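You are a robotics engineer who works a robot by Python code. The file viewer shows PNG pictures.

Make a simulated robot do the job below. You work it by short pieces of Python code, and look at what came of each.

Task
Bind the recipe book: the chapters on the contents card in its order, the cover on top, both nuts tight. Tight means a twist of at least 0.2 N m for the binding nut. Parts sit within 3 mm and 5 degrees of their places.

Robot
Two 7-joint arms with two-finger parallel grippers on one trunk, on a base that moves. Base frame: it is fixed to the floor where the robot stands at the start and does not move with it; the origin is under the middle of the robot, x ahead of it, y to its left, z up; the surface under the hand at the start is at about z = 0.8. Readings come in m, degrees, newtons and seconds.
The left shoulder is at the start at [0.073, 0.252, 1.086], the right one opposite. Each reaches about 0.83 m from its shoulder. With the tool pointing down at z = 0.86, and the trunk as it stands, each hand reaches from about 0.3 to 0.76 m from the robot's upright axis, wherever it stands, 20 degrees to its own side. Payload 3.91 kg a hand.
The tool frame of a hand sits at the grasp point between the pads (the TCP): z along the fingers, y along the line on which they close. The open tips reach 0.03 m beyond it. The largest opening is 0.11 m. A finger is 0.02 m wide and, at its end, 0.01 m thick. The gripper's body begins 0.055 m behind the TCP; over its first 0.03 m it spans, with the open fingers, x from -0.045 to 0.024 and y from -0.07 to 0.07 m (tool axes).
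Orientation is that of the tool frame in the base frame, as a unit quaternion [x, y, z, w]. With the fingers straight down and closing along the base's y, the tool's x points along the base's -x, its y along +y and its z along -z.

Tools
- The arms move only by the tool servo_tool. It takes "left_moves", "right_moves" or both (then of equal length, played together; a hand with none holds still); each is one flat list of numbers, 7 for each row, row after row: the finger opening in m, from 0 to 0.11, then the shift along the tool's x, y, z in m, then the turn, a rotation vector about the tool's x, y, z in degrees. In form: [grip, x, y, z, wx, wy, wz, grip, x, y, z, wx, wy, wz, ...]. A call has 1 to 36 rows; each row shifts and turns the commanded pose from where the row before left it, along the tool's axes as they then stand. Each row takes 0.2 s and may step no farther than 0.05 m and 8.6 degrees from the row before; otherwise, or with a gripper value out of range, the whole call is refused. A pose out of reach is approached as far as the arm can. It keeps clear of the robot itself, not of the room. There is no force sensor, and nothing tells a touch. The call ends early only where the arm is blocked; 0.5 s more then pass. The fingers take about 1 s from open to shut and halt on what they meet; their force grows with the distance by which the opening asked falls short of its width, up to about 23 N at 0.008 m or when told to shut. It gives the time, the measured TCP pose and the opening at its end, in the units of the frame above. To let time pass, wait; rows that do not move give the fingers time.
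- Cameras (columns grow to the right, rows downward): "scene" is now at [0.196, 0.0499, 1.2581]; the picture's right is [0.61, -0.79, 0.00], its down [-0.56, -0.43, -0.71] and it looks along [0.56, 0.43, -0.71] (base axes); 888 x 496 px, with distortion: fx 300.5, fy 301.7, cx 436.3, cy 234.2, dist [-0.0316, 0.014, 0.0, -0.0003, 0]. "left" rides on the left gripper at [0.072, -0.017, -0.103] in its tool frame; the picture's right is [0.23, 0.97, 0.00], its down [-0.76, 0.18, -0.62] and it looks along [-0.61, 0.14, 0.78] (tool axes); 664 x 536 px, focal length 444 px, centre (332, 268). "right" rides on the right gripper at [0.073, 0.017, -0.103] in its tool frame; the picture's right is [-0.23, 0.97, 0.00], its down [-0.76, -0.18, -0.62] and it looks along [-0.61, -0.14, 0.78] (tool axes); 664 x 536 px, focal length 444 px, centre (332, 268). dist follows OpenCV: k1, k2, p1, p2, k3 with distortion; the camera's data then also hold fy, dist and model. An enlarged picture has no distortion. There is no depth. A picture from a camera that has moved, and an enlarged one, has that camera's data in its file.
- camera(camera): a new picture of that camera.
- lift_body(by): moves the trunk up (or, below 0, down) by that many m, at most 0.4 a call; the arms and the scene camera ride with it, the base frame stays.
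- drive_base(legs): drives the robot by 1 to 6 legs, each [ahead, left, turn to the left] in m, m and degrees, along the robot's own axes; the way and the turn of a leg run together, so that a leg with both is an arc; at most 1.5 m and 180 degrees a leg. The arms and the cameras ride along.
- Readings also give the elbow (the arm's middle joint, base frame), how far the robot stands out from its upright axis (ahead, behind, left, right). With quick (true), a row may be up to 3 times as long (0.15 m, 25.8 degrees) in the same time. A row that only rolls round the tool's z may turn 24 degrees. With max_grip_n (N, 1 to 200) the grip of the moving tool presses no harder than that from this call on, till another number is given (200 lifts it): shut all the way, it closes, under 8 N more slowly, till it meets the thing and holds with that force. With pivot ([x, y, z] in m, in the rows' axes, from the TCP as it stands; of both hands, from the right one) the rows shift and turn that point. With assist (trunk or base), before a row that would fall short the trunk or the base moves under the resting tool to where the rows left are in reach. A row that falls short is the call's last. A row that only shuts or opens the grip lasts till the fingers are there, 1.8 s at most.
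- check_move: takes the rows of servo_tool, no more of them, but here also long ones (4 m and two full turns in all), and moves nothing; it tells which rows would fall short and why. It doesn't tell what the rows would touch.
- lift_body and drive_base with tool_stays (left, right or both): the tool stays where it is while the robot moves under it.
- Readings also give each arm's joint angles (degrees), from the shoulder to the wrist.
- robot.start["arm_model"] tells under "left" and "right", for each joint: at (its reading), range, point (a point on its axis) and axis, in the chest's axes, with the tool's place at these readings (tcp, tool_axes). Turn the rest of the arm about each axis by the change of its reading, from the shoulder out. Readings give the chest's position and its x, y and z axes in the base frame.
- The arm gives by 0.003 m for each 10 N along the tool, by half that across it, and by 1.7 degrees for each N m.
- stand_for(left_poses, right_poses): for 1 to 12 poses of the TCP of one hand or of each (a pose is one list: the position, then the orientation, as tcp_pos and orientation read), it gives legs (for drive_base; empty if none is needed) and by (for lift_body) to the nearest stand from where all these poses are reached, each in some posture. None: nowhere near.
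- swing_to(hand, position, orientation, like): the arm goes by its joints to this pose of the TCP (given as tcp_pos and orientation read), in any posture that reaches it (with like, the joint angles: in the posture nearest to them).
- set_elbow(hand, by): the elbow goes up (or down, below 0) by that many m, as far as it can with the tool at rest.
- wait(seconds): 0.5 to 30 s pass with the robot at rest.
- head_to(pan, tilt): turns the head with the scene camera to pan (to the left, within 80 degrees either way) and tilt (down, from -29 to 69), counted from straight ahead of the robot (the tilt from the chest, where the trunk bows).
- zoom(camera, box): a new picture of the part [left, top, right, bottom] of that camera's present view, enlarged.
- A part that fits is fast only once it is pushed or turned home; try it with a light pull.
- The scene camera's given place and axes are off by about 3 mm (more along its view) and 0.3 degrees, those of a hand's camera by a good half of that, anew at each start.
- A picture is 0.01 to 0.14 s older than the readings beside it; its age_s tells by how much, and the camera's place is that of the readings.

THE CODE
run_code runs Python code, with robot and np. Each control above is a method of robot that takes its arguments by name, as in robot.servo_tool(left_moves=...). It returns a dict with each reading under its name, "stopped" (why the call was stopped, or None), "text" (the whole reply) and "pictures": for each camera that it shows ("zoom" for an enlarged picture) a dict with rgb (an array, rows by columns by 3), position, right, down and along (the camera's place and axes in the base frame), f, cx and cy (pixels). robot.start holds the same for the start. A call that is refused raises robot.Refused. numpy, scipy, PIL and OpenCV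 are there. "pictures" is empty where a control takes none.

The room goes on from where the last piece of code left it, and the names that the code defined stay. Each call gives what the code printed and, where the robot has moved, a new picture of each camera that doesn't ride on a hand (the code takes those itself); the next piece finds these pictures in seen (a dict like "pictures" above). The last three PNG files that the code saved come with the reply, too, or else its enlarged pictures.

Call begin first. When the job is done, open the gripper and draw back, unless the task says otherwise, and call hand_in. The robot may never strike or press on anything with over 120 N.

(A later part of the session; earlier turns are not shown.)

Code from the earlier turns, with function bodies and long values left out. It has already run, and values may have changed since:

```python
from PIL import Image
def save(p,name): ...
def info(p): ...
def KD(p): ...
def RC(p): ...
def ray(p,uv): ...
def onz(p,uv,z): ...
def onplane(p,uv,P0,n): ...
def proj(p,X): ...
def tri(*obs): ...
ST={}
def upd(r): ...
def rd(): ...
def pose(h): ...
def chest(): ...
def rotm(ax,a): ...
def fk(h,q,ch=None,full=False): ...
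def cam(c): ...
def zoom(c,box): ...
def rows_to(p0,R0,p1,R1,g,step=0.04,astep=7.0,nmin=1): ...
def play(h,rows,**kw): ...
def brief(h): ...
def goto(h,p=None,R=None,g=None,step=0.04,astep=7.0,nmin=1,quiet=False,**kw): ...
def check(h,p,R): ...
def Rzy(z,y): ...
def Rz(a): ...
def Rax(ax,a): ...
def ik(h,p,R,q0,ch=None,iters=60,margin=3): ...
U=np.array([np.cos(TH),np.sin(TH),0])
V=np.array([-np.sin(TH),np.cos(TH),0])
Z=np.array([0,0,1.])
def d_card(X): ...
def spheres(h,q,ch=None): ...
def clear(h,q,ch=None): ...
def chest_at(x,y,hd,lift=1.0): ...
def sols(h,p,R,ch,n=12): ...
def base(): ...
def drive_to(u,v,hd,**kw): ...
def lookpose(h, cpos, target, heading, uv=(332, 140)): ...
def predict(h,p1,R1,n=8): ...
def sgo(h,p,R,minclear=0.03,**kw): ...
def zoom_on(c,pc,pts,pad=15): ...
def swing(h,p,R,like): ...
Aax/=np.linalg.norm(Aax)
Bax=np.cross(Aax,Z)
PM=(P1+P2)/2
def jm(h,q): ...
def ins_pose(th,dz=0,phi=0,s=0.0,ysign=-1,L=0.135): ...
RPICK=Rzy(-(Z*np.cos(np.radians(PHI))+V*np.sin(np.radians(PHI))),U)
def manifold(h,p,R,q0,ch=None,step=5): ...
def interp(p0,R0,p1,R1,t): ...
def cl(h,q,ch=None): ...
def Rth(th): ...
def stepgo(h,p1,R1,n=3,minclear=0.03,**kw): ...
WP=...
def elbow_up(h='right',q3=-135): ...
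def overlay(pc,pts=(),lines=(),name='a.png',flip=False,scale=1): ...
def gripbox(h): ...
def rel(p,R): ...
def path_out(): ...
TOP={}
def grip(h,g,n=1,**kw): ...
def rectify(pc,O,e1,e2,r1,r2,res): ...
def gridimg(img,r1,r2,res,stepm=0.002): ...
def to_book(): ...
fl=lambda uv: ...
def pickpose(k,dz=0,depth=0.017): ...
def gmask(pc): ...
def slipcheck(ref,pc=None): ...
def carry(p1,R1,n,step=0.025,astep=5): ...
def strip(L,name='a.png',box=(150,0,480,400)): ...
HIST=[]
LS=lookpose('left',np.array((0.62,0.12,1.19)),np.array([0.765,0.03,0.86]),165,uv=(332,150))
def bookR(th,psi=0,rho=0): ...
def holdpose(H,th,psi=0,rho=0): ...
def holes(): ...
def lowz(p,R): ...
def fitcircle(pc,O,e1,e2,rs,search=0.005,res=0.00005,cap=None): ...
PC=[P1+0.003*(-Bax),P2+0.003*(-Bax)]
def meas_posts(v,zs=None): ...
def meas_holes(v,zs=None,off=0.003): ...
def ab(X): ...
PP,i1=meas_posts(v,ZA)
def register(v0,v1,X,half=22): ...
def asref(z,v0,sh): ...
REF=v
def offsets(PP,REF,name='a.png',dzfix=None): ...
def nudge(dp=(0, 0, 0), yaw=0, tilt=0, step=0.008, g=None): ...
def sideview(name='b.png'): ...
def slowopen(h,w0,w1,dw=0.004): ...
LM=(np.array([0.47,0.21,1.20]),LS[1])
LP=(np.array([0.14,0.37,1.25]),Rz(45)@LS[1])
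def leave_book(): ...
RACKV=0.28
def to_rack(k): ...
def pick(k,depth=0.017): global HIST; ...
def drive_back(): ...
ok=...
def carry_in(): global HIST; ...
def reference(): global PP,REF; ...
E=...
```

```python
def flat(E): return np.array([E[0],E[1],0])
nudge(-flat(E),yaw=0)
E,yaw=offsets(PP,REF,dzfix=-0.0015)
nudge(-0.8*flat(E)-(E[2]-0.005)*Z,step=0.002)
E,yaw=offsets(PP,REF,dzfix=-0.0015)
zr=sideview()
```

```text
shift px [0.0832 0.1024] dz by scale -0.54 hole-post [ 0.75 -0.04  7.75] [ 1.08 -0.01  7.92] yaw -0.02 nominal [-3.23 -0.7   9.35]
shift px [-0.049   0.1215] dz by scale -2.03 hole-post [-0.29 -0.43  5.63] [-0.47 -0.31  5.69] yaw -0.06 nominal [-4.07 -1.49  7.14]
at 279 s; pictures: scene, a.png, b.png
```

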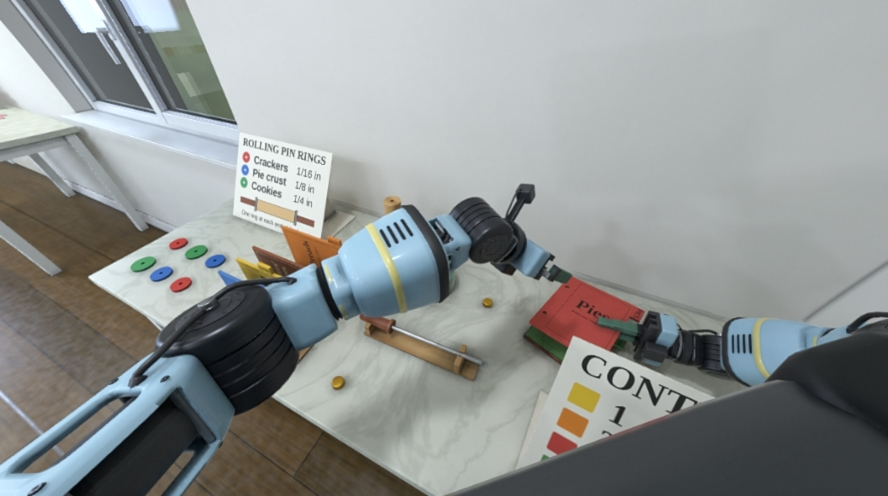

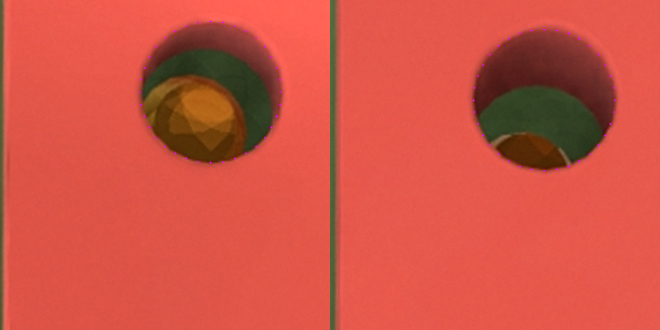

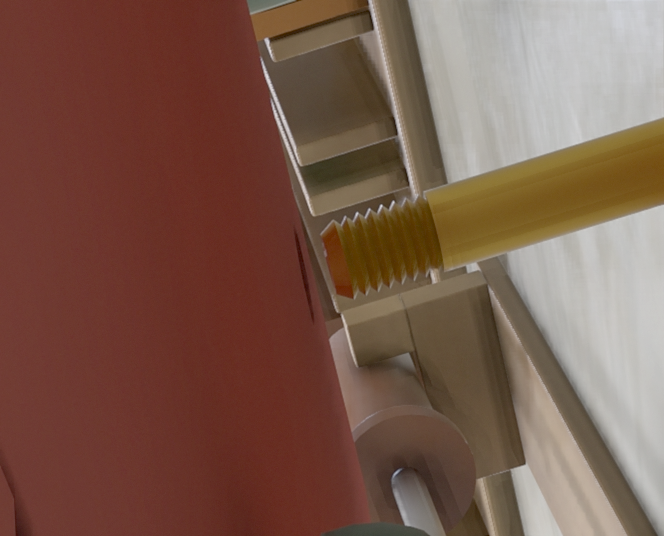

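```python
def lower_on(E):
    z0=holes()[0][2]
    nudge(-0.7*flat(E)-(E[2]-0.0005)*Z,step=0.002)
    print(lowz(*pose('right')),ab(holes()[0]-PM))
    E2,yaw=offsets(PP,REF,dzfix=-0.0015)
    return E2
E=lower_on(E)
if np.linalg.norm(flat(E))<0.0011:
    nudge(-0.005*Z,step=0.002);print(lowz(*pose('right')),ab(holes()[0]-PM))
    nudge(-0.006*Z,tilt=2,step=0.002);print(lowz(*pose('right')),ab(holes()[0]-PM))
zr=sideview()
v=cam('left');save(zoom_on('left',v,[PC[0],PC[1]],pad=30),'c.png');brief('right')
```

```text
0.8105854064837208 [-4.58 -0.96  2.3 ]
shift px [0.0223 0.0784] dz by scale -1.61 hole-post [-0.62 -0.47  0.82] [-0.65 -0.52  0.68] yaw 0.03 nominal [-4.58 -0.96  2.3 ]
0.8050854064837207 [-3.87 -0.83 -3.2 ]
0.8070354345826246 [-5.28 -1.82 -7.77]
right p [ 0.7572 -0.0851  0.8663] z [-0.2491  0.96   -0.1281] y [-0.0225 -0.138  -0.9902] w 0.0068 q [59.1, 68.9, -120.0, 61.1, 43.4, 75.7, -60.3] elb [0.6604, -0.3254, 1.1571]
at 282 s; pictures: scene, a.png, b.png, c.png
```

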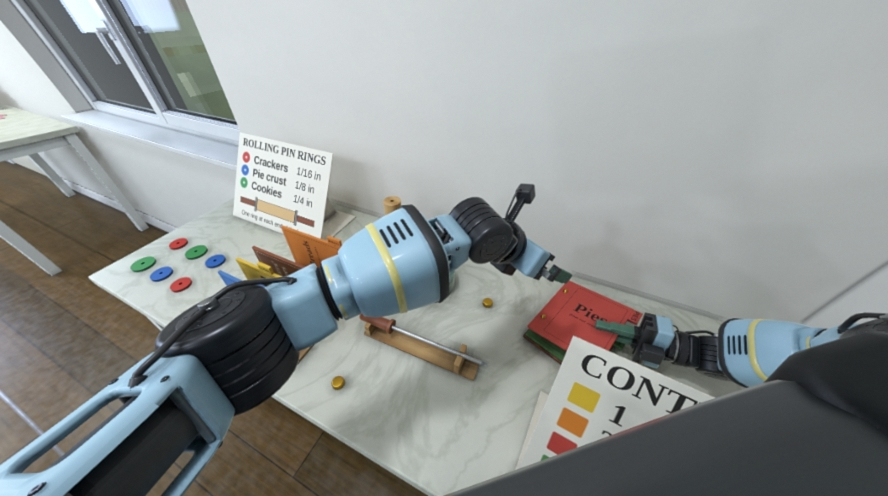

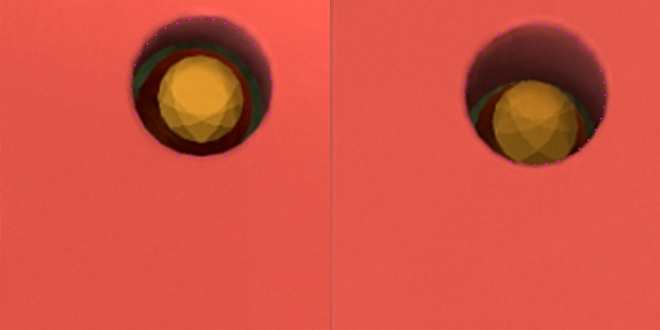

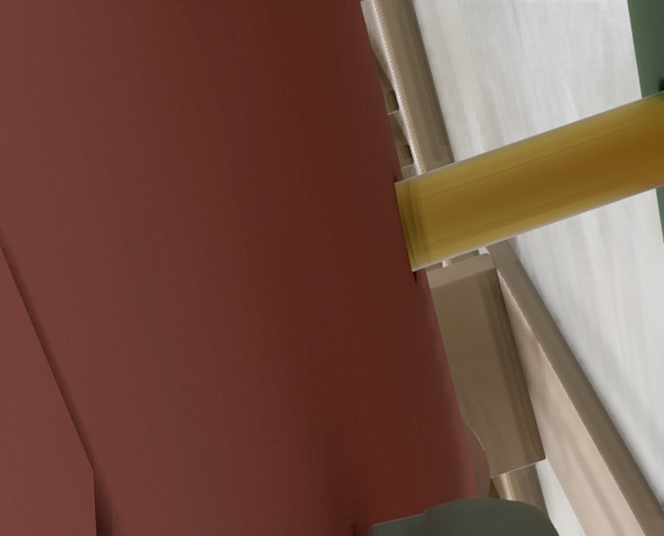

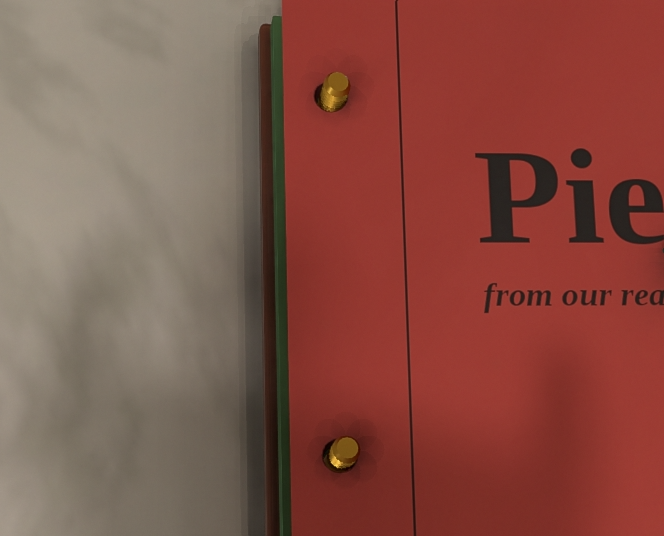

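```python
def release(n):
    # n boards already lie on the back board
    p,R=pose('right')
    w=2*(p[2]-0.017-(0.810+0.007*n)-0.005);w=float(np.clip(w,0.012,0.068));print('open to',w)
    slowopen('right',0.007,w)
    a=cam('right')
    elbow_up()
    p,R=pose('right')
    ok=sgo('right',p+0.062*Bax+0.008*Aax,R,step=0.006,minclear=0.025)
    b=cam('right');Image.fromarray(np.hstack([a['rgb'][:400],b['rgb'][:400]])).save('a.png')
    save(cam('left'),'b.png');return ok
release(1)
```

```text
open to 0.05459999999999977
dz 0.0065 [  68.   66. -136.   61.   52.   79.  -64.]
None [61.4, 68.3, -123.9, 61.1, 45.2, 76.3, -61.1] {'card': 0.049, 'rwall': 0.122, 'bwall': 0.081} tool moved [0.0003 0.     0.0003]
right err mm [-0.3 -1.7  0.9] deg [-0.15 -0.11 -0.07] q [55.7, 71.4, -123.5, 57.4, 45.0, 84.0, -61.8] w 0.0546
  clear {'card': 0.046, 'rwall': 0.076, 'bwall': 0.094}
at 288 s; pictures: scene, a.png, b.png
```

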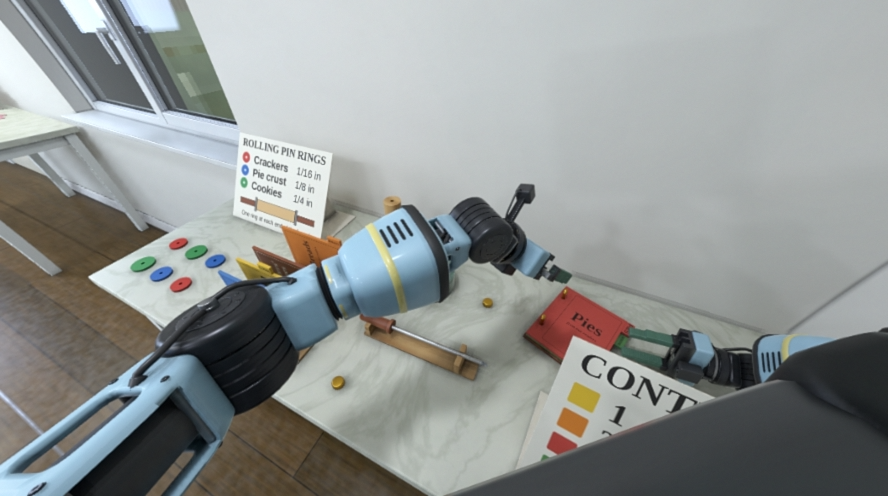

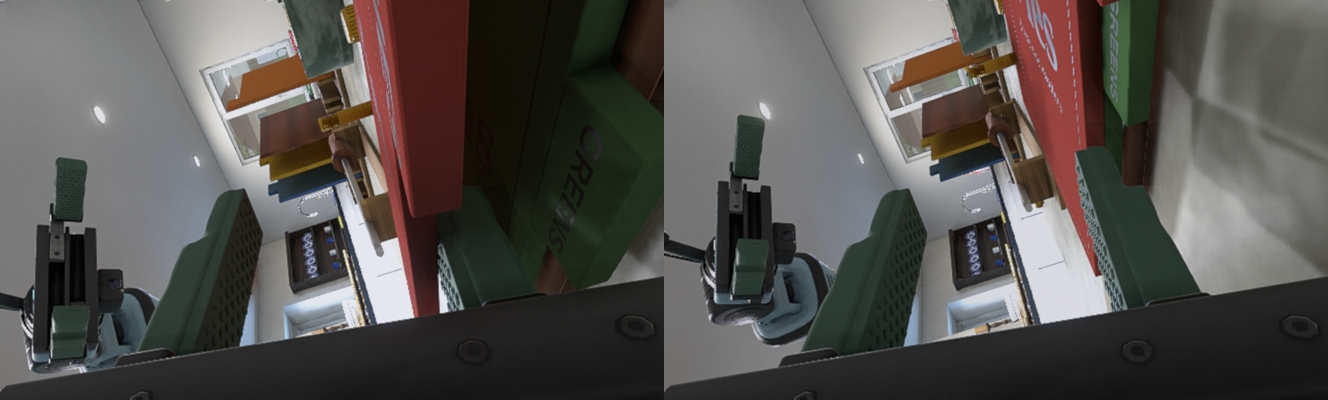

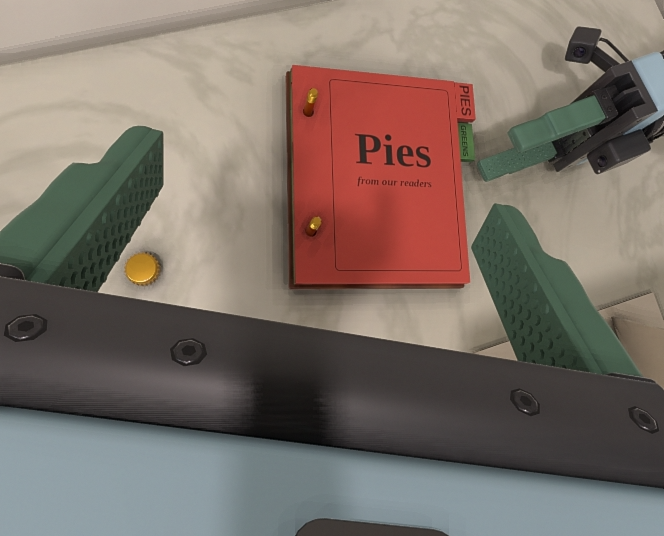

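```python
if leave_book(): to_rack('o')
```

```text
clear {'card': 0.068, 'rwall': 0.07, 'bwall': 0.095}
  clear {'card': 0.275, 'rwall': 0.671, 'bwall': 0.382}
left err mm [-1.6 -0.6  2.8] deg [-0.15  0.12 -0.11] q [89.8, 81.5, -53.3, 138.2, 85.4, -67.2, -144.1] w 0.1101
  clear {'card': 0.55, 'rwall': 0.671, 'bwall': 0.673}
  clear {'card': 0.075, 'rwall': 0.07, 'bwall': 0.078}
  clear {'card': 0.08, 'rwall': 0.081, 'bwall': 0.072}
  clear {'card': 0.091, 'rwall': 0.105, 'bwall': 0.065}
  clear {'card': 0.134, 'rwall': 0.131, 'bwall': 0.069}
  clear {'card': 0.146, 'rwall': 0.193, 'bwall': 0.071}
  clear {'card': 0.176, 'rwall': 0.284, 'bwall': 0.081}
  clear {'card': 0.197, 'rwall': 0.284, 'bwall': 0.148}
right p [0.6392 0.1889 1.1193] z [ 0.0865 -0.3355 -0.938 ] y [ 0.9677  0.252  -0.0009] w 0.0337 q [119.2, 22.0, -123.0, 69.8, -65.9, 95.5, -11.2] elb [0.6113, -0.0523, 1.3617]
  clear {'card': 0.209, 'rwall': 0.285, 'bwall': 0.232}
base u,v,hd 0.11770257997378175 0.28196126093404306 54.8 None
  clear {'card': 0.334, 'rwall': 0.697, 'bwall': 0.218}
right err mm [0.3 2.2 2.7] deg [-0.14  0.04  0.15] q [112.4, 17.7, -123.9, 77.6, -67.9, 85.7, 0.8] w 0.0337
  clear {'card': 0.331, 'rwall': 0.697, 'bwall': 0.216}
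at 309 s; pictures: scene, a.png
```

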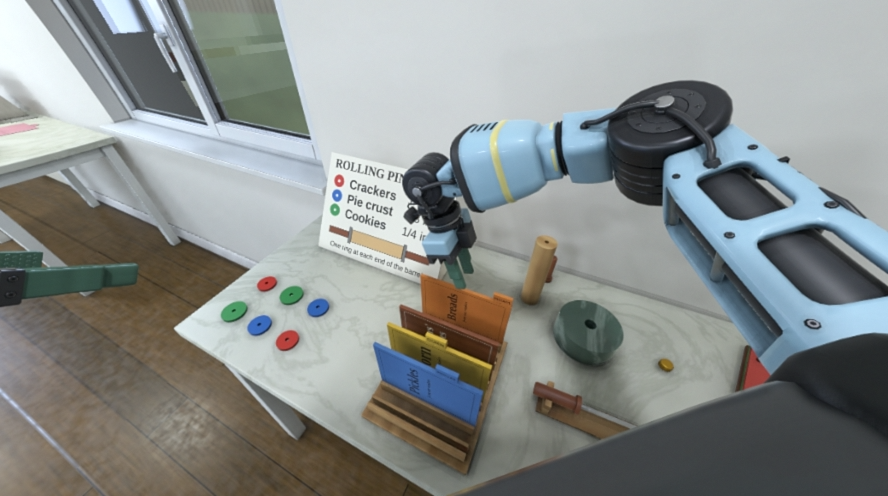

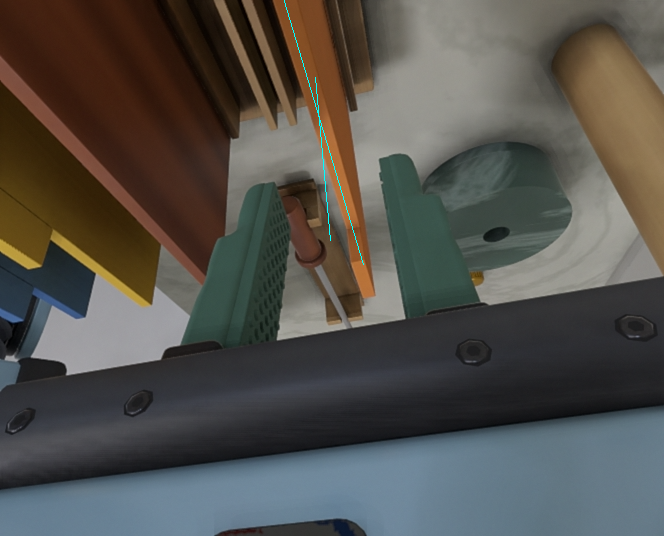

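```python
ok=pick('o') and drive_back()
strip(HIST)
```

```text
right err mm [0.3 0.1 1.5] deg [-0.14  0.04  0.15] q [105.0, 16.0, -125.9, 74.6, -71.9, 79.8, 1.3] w 0.0259
width 0.0068
grip pose rel. top 0.001253118232436776 0.010093286350940008 -0.015000000000000013
  clear {'card': 0.333, 'rwall': 0.697, 'bwall': 0.216}
w 0.0068 t 315.0
base u,v,hd 0.11146408124911589 0.13917046594479193 54.7 None
w 0.0068
base u,v,hd 0.11775288940002492 0.001570680726787094 54.7 None
w 0.0068
base u,v,hd 0.11634504937005712 -0.12832380717185324 54.8 None
w 0.0068
at 321 s; pictures: scene, a.png
```

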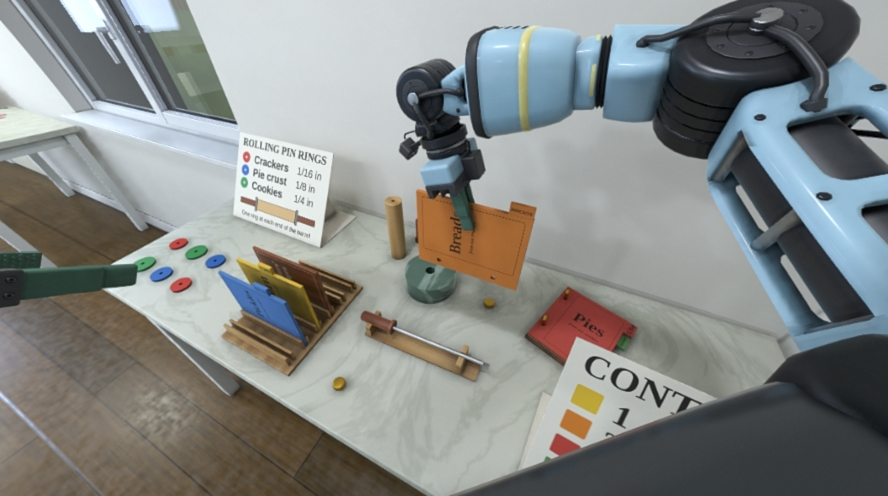

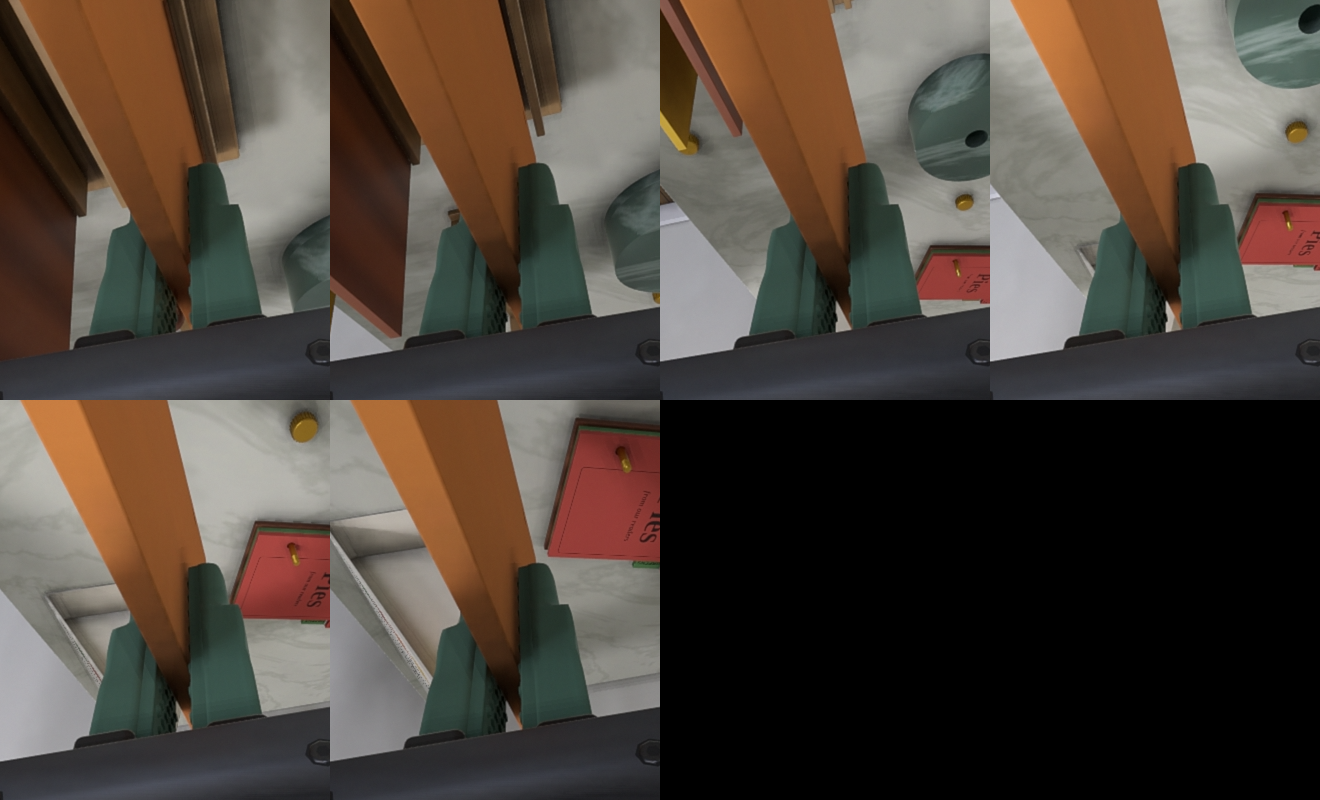

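```python
HB=np.array([-0.0125,-0.129,0.0])
if carry_in():
    E,yaw=reference()
```

```text
clear {'card': 0.19, 'rwall': 0.288, 'bwall': 0.144}
w 0.0068 t 322.9
  clear {'card': 0.166, 'rwall': 0.286, 'bwall': 0.08}
w 0.0068 t 325.9
  clear {'card': 0.144, 'rwall': 0.176, 'bwall': 0.073}
w 0.0068 t 328.6
  clear {'card': 0.116, 'rwall': 0.118, 'bwall': 0.072}
w 0.0068 t 329.9
  clear {'card': 0.076, 'rwall': 0.097, 'bwall': 0.068}
w 0.0068 t 331.2
dz 0.038 [  96.   73. -134.   86.   30.   41.  -42.]
None [93.9, 73.6, -131.2, 86.9, 29.4, 40.8, -41.9] {'card': 0.099, 'rwall': 0.119, 'bwall': 0.068} tool moved [ 0.     -0.0017  0.0003]
  clear {'card': 0.083, 'rwall': 0.088, 'bwall': 0.074}
w 0.0068 t 334.1
  clear {'card': 0.075, 'rwall': 0.076, 'bwall': 0.081}
w 0.0068 t 335.2
dz 0.004 [  83.   80. -135.   76.   34.   66.  -54.]
  clear {'card': 0.277, 'rwall': 0.674, 'bwall': 0.384}
left err mm [-0.9  1.7  0.4] deg [0.11 0.07 0.07] q [81.4, -16.0, -80.3, 64.9, 63.3, -46.5, -169.2] w 0.1101
  clear {'card': 0.072, 'rwall': 0.548, 'bwall': 0.244}
  clear {'card': 0.059, 'rwall': 0.093, 'bwall': 0.088}
  clear {'card': 0.051, 'rwall': 0.105, 'bwall': 0.087}
posts [array([-53.52,  -1.1 ,   0.  ]), array([56.72, -0.77,  0.  ])] 0.11023373135164184
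shift px [-0.0041 -0.0092] dz by scale 1.6 hole-post [ 3.88 28.39  9.16] [ 4.86 29.68  8.86] yaw -0.67 nominal [ 0.57 29.88 10.56]
at 341 s; pictures: scene, a.png, b.png, c.png
```

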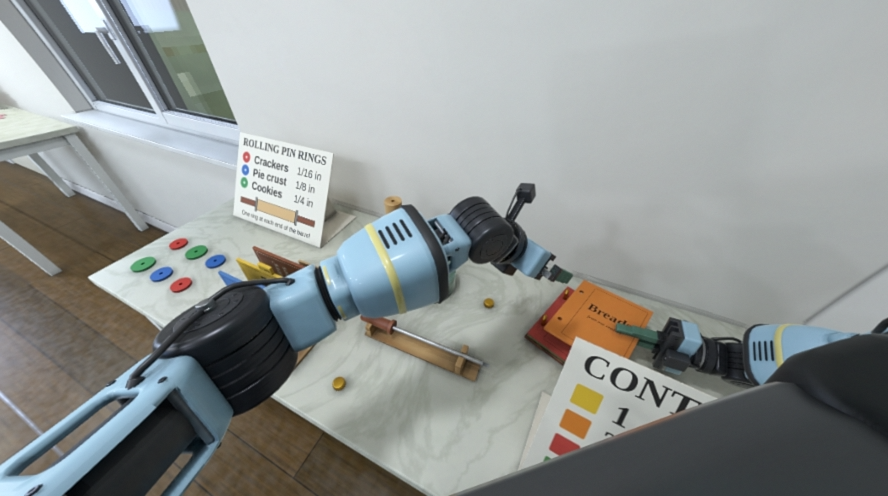

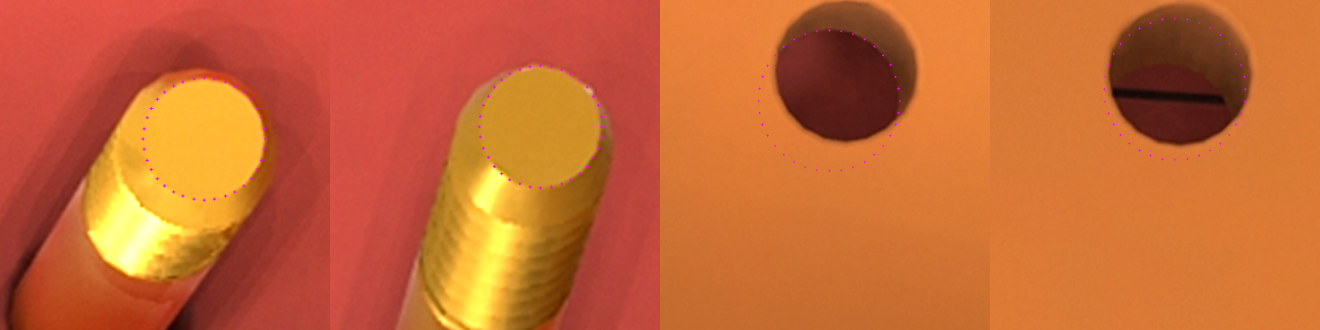

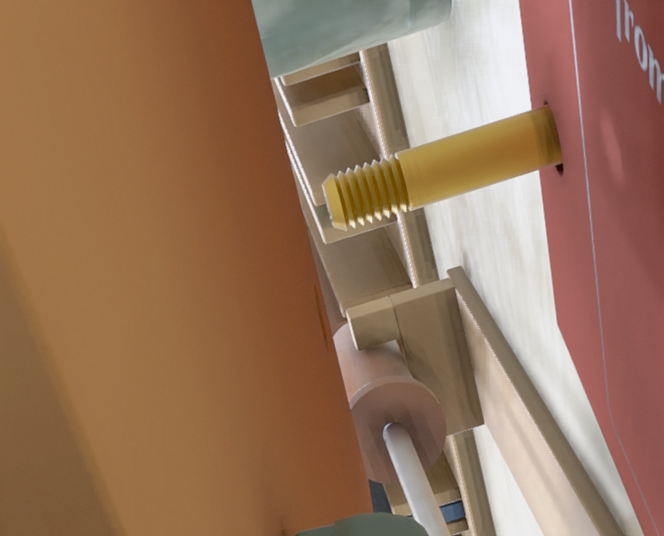

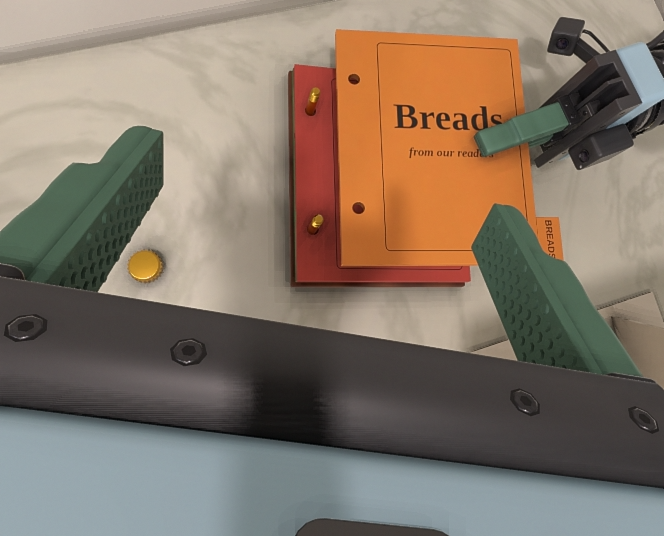

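```python
HB=np.array([-0.0065,-0.127,0.0])
E,yaw=offsets(PP,REF,name='c.png',dzfix=-0.0015)
if abs(yaw)<0.4:
    nudge(-flat(E),yaw=0)
    E,yaw=offsets(PP,REF,dzfix=-0.0015)
    nudge(-0.8*flat(E)-(E[2]-0.005)*Z,step=0.002)
    E,yaw=offsets(PP,REF,dzfix=-0.0015)
    zr=sideview()
```

```text
shift px [ 0.0013 -0.0176] dz by scale -1.65 hole-post [ 6.05 29.48  9.06] [ 5.99 29.99  8.69] yaw -0.27 nominal [ 6.57 31.89 10.74]
shift px [ 0.0467 -0.0214] dz by scale -2.76 hole-post [ 0.62 -0.73  9.79] [ 0.19 -0.32  9.41] yaw -0.21 nominal [ 2.16  1.58 11.44]
shift px [-0.0996 -0.0108] dz by scale -1.45 hole-post [0.71 0.36 3.73] [0.72 0.7  3.34] yaw -0.18 nominal [0.4  3.16 5.44]
at 344 s; pictures: scene, c.png, a.png, b.png
```

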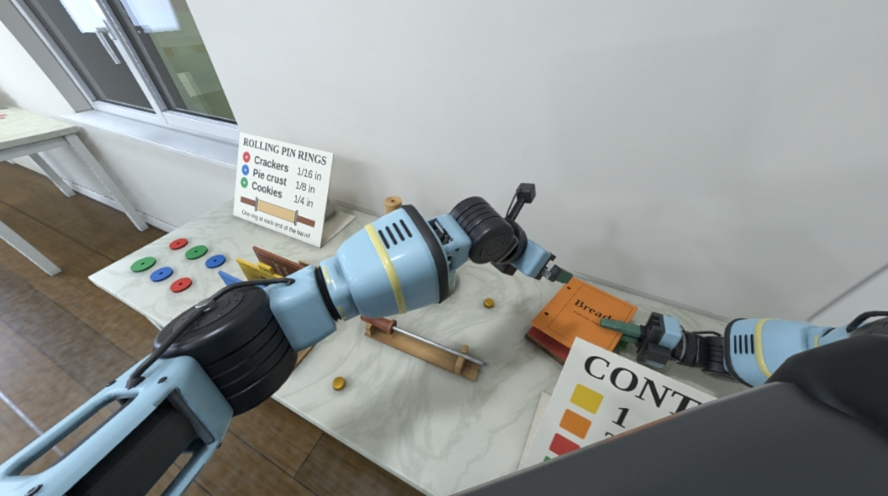

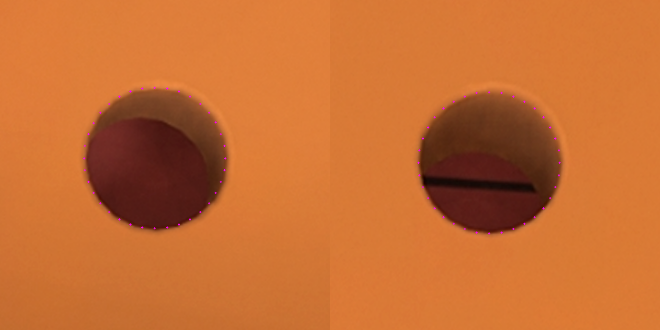

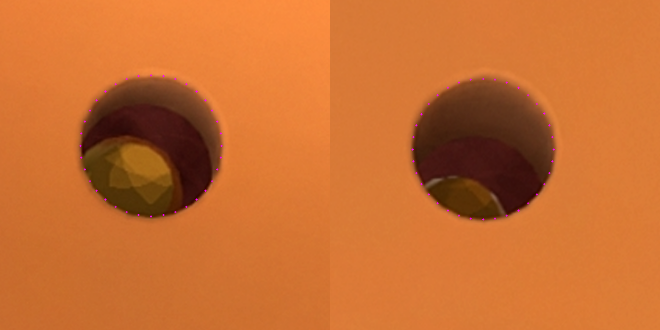

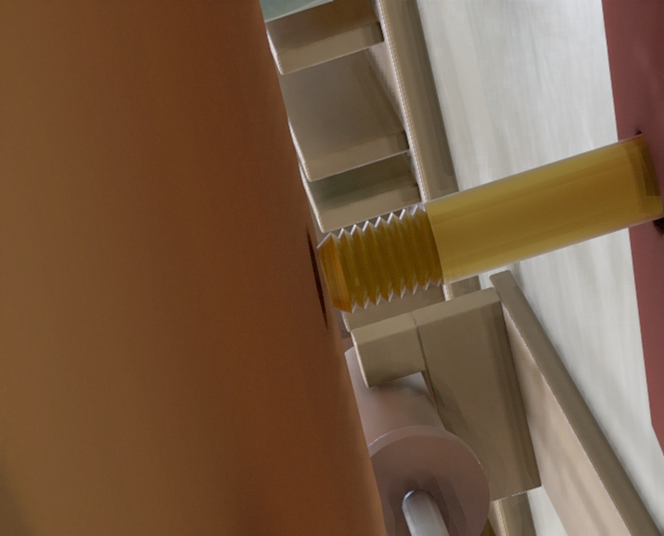

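```python
E=lower_on(E)
if np.linalg.norm(flat(E))<0.0011:
    nudge(-0.005*Z,step=0.002);print(lowz(*pose('right')),ab(holes()[0]-PM))
    nudge(-0.006*Z,tilt=2,step=0.002);print(lowz(*pose('right')),ab(holes()[0]-PM))
zr=sideview()
v=cam('left');save(zoom_on('left',v,[PC[0],PC[1]],pad=30),'c.png');brief('right')
```

```text
0.8103562804294058 [-0.89  1.97  1.4 ]
shift px [-0.0209  0.0366] dz by scale -0.86 hole-post [-0.78  0.44 -0.24] [-0.57  0.1  -0.59] yaw 0.18 nominal [-0.89  1.97  1.4 ]
0.8053562804294058 [-0.09  1.89 -3.6 ]
0.805920240847148 [-0.49  1.87 -7.16]
right p [ 0.7591 -0.0881  0.8657] z [-0.2558  0.9593 -0.1197] y [-0.0217 -0.1295 -0.9913] w 0.0068 q [61.3, 68.5, -123.8, 60.4, 45.2, 77.9, -60.8] elb [0.6608, -0.3207, 1.1571]
at 346 s; pictures: scene, a.png, b.png, c.png
```

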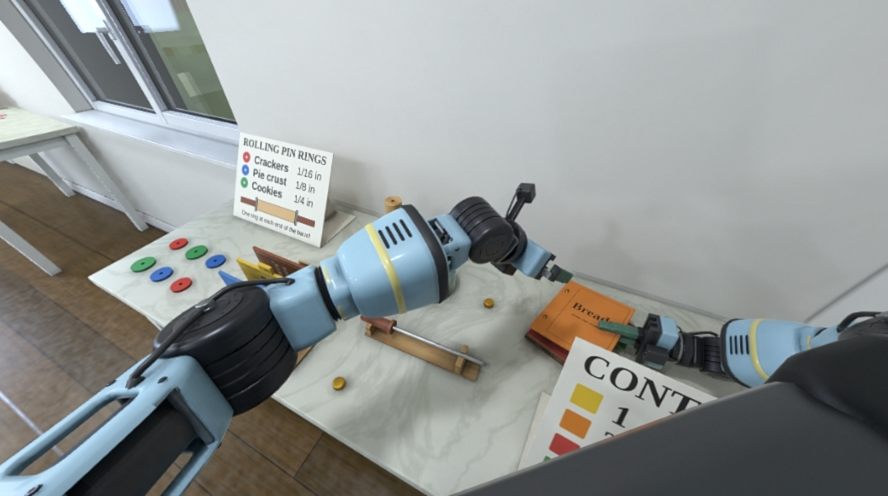

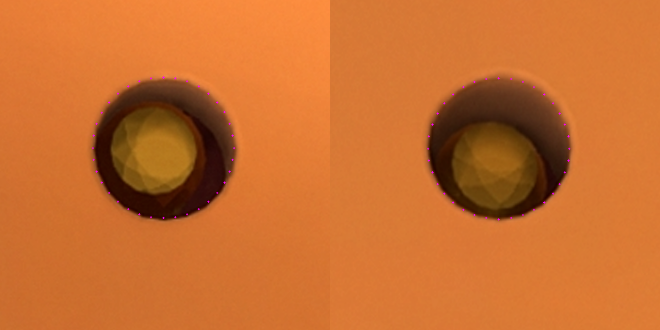

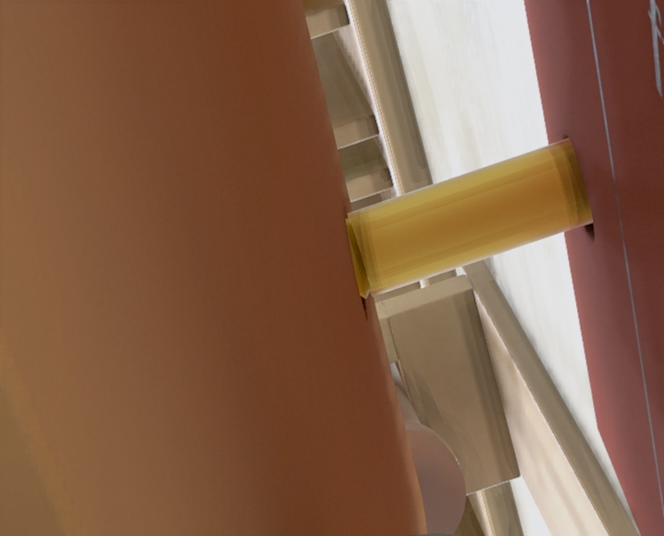

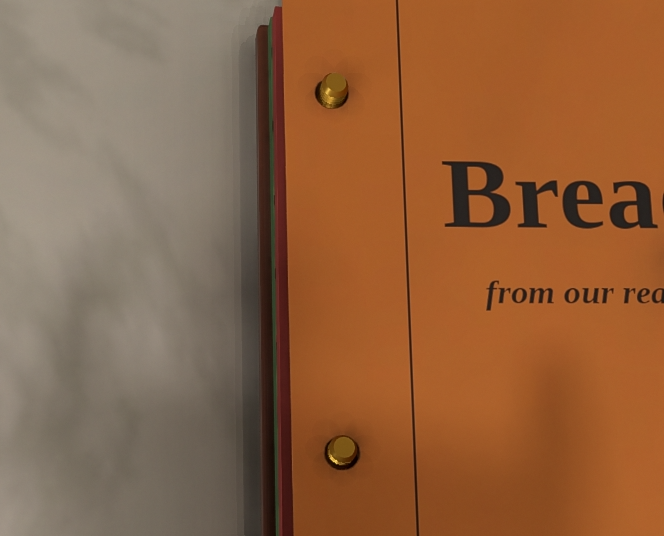

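```python
release(2)
```

```text
open to 0.039399999999999887
dz 0.0061 [  68.   67. -135.   61.   51.   79.  -63.]
None [63.7, 68.7, -126.8, 61.3, 46.2, 77.3, -61.6] {'card': 0.05, 'rwall': 0.124, 'bwall': 0.081} tool moved [ 0.0002 -0.0001  0.0004]
right err mm [-1.5 -0.5 -0.5] deg [0. 0. 0.] q [55.6, 71.9, -122.9, 57.4, 44.5, 84.6, -61.7] w 0.0392
  clear {'card': 0.043, 'rwall': 0.075, 'bwall': 0.096}
at 352 s; pictures: scene, a.png, b.png
```

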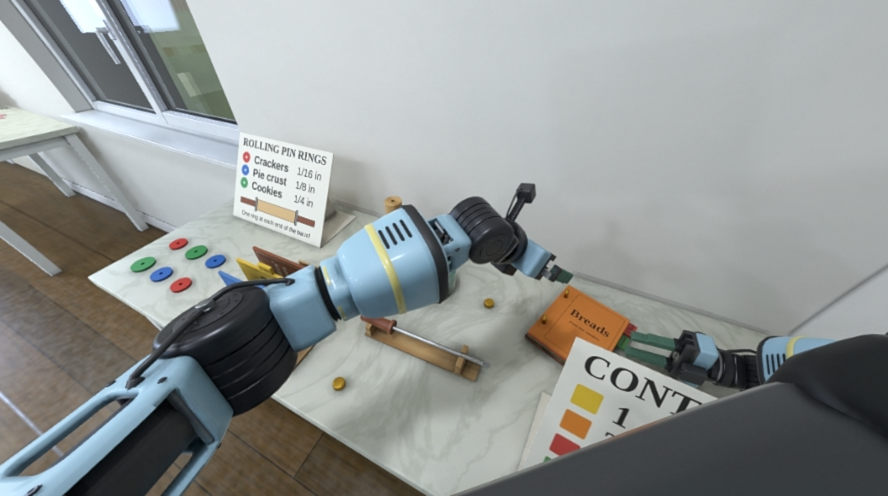

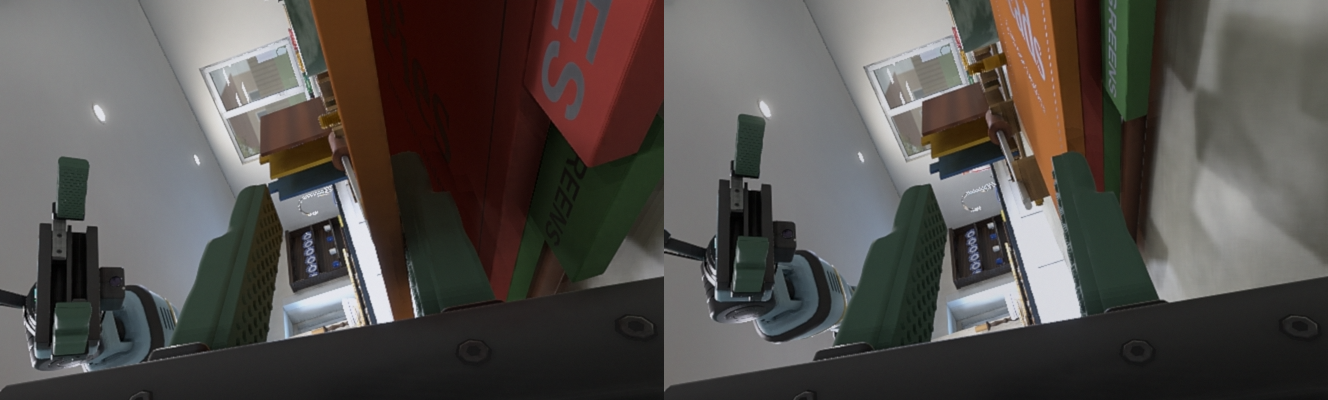

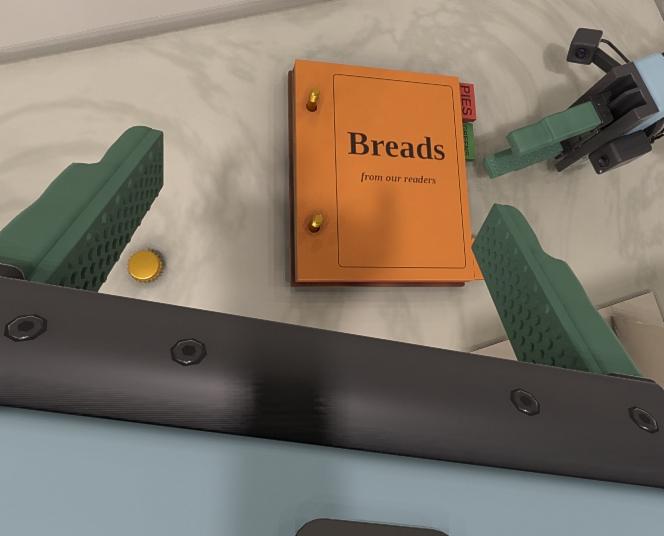

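```python
if leave_book(): to_rack('y')
```

```text
clear {'card': 0.065, 'rwall': 0.072, 'bwall': 0.096}
  clear {'card': 0.277, 'rwall': 0.674, 'bwall': 0.383}
left err mm [-0.2  0.5 -0.3] deg [ 0.13  0.09 -0.13] q [87.2, 80.8, -51.3, 138.6, 84.0, -67.3, -143.4] w 0.1101
  clear {'card': 0.554, 'rwall': 0.674, 'bwall': 0.673}
  clear {'card': 0.074, 'rwall': 0.071, 'bwall': 0.079}
  clear {'card': 0.078, 'rwall': 0.082, 'bwall': 0.074}
  clear {'card': 0.091, 'rwall': 0.108, 'bwall': 0.069}
  clear {'card': 0.131, 'rwall': 0.13, 'bwall': 0.071}
  clear {'card': 0.145, 'rwall': 0.195, 'bwall': 0.072}
  clear {'card': 0.176, 'rwall': 0.288, 'bwall': 0.083}
  clear {'card': 0.196, 'rwall': 0.288, 'bwall': 0.148}
right p [0.6399 0.1894 1.118 ] z [ 0.0813 -0.3295 -0.9407] y [ 0.9682  0.25   -0.0039] w 0.0342 q [119.5, 22.8, -122.3, 70.3, -66.3, 95.7, -11.0] elb [0.6173, -0.0501, 1.355]
  clear {'card': 0.209, 'rwall': 0.288, 'bwall': 0.23}
base u,v,hd 0.11840504319518336 0.2818803571481113 55.0 None
  clear {'card': 0.335, 'rwall': 0.7, 'bwall': 0.279}
right err mm [-0.4  0.8 -2.2] deg [ 0.28  0.15 -0.03] q [116.3, 12.6, -122.2, 97.4, -65.0, 79.2, 22.7] w 0.0342
  clear {'card': 0.335, 'rwall': 0.7, 'bwall': 0.274}
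at 372 s; pictures: scene, a.png
```

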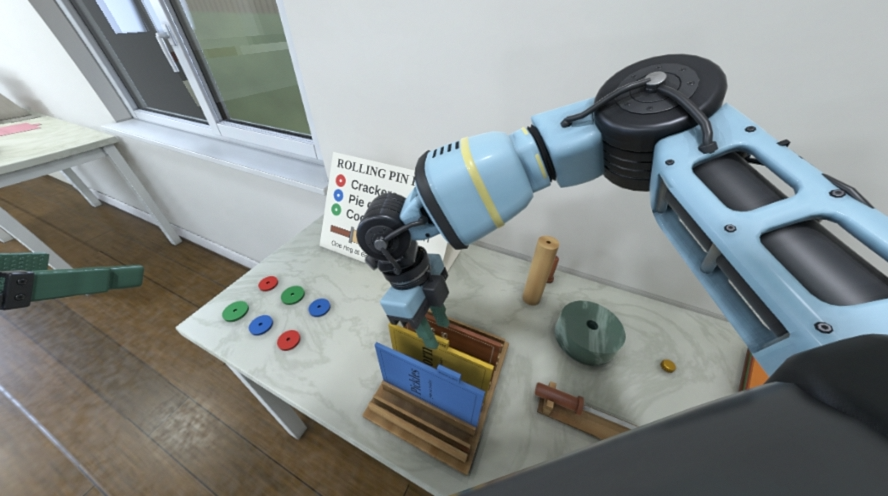

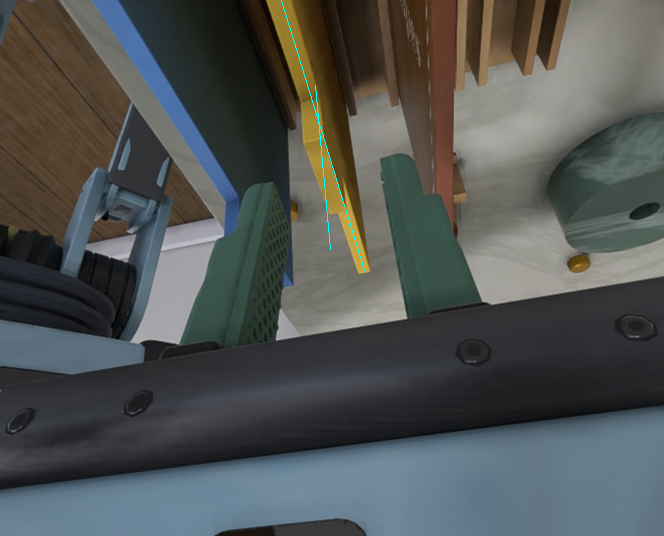

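```python
ok=pick('y',0.013)
if ok:
    p,R=pose('right')
    ok=carry(0.595*U+(p@V)*V+p[2]*Z,R,1) and drive_back()
strip(HIST)
```

```text
right err mm [ 0.4 -0.1  0.8] deg [-0.26 -0.18 -0.07] q [109.2, 9.8, -126.4, 93.7, -69.7, 74.0, 23.2] w 0.0262
width 0.0067
grip pose rel. top 0.000677537648756659 0.009892591622186916 -0.0121
  clear {'card': 0.335, 'rwall': 0.701, 'bwall': 0.289}
w 0.0067 t 378.5
  clear {'card': 0.333, 'rwall': 0.699, 'bwall': 0.219}
w 0.0067 t 380.1
base u,v,hd 0.11477667362133555 0.14036910341104775 55.0 None
w 0.0067
base u,v,hd 0.11330972792148902 0.0011855624648794652 55.2 None
w 0.0067
base u,v,hd 0.11726455309726966 -0.13270039407212636 54.8 None
w 0.0067
at 386 s; pictures: scene, a.png
```

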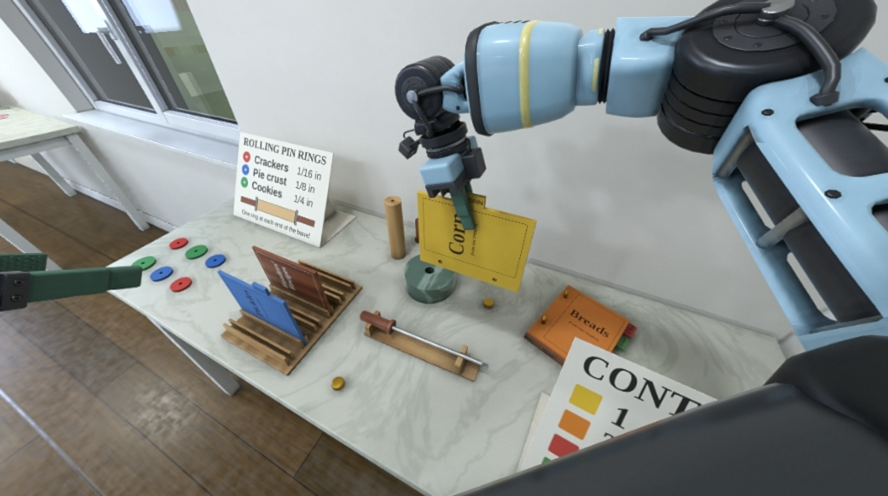

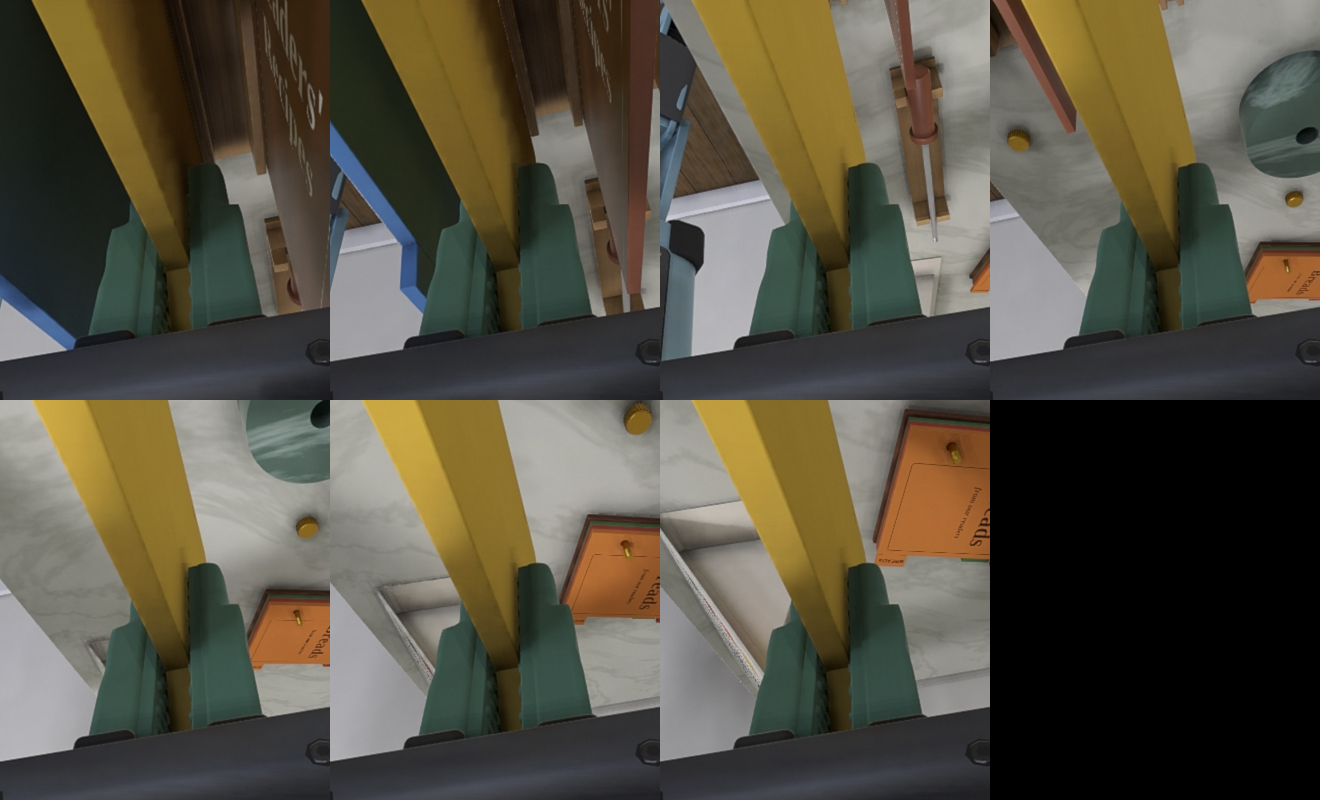

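```python
HB=np.array([-0.008,-0.132,0.0])
if carry_in():
    E,yaw=reference()
```

```text
clear {'card': 0.189, 'rwall': 0.285, 'bwall': 0.142}
w 0.0067 t 387.4
  clear {'card': 0.168, 'rwall': 0.286, 'bwall': 0.079}
w 0.0067 t 390.3
  clear {'card': 0.147, 'rwall': 0.177, 'bwall': 0.07}
w 0.0067 t 393.1
  clear {'card': 0.117, 'rwall': 0.118, 'bwall': 0.068}
w 0.0067 t 394.3
  clear {'card': 0.078, 'rwall': 0.095, 'bwall': 0.065}
w 0.0067 t 395.8
dz 0.0379 [  96.   73. -134.   87.   32.   41.  -44.]
None [94.2, 73.3, -131.6, 87.0, 30.4, 40.7, -42.6] {'card': 0.102, 'rwall': 0.119, 'bwall': 0.066} tool moved [-0.0001  0.0017 -0.0013]
  clear {'card': 0.085, 'rwall': 0.084, 'bwall': 0.073}
w 0.0067 t 398.6
  clear {'card': 0.078, 'rwall': 0.072, 'bwall': 0.079}
w 0.0067 t 399.6
dz 0.0036 [  85.   81. -135.   77.   34.   65.  -53.]
  clear {'card': 0.275, 'rwall': 0.669, 'bwall': 0.381}
left err mm [-1.4  0.8  0.1] deg [ 0.06 -0.33  0.32] q [83.3, -15.4, -82.6, 65.5, 64.9, -44.8, -167.8] w 0.1101
  clear {'card': 0.071, 'rwall': 0.548, 'bwall': 0.245}
  clear {'card': 0.061, 'rwall': 0.089, 'bwall': 0.092}
  clear {'card': 0.054, 'rwall': 0.101, 'bwall': 0.093}
posts [array([-54.02,  -0.73,   0.  ]), array([56.49, -0.55,  0.  ])] 0.11050839081918694
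shift px [-0.008  -0.0047] dz by scale -1.28 hole-post [-0.34 29.92  8.41] [-0.34 30.54  8.53] yaw -0.33 nominal [ 0.72 31.87 10.05]
at 407 s; pictures: scene, a.png, b.png, c.png
```

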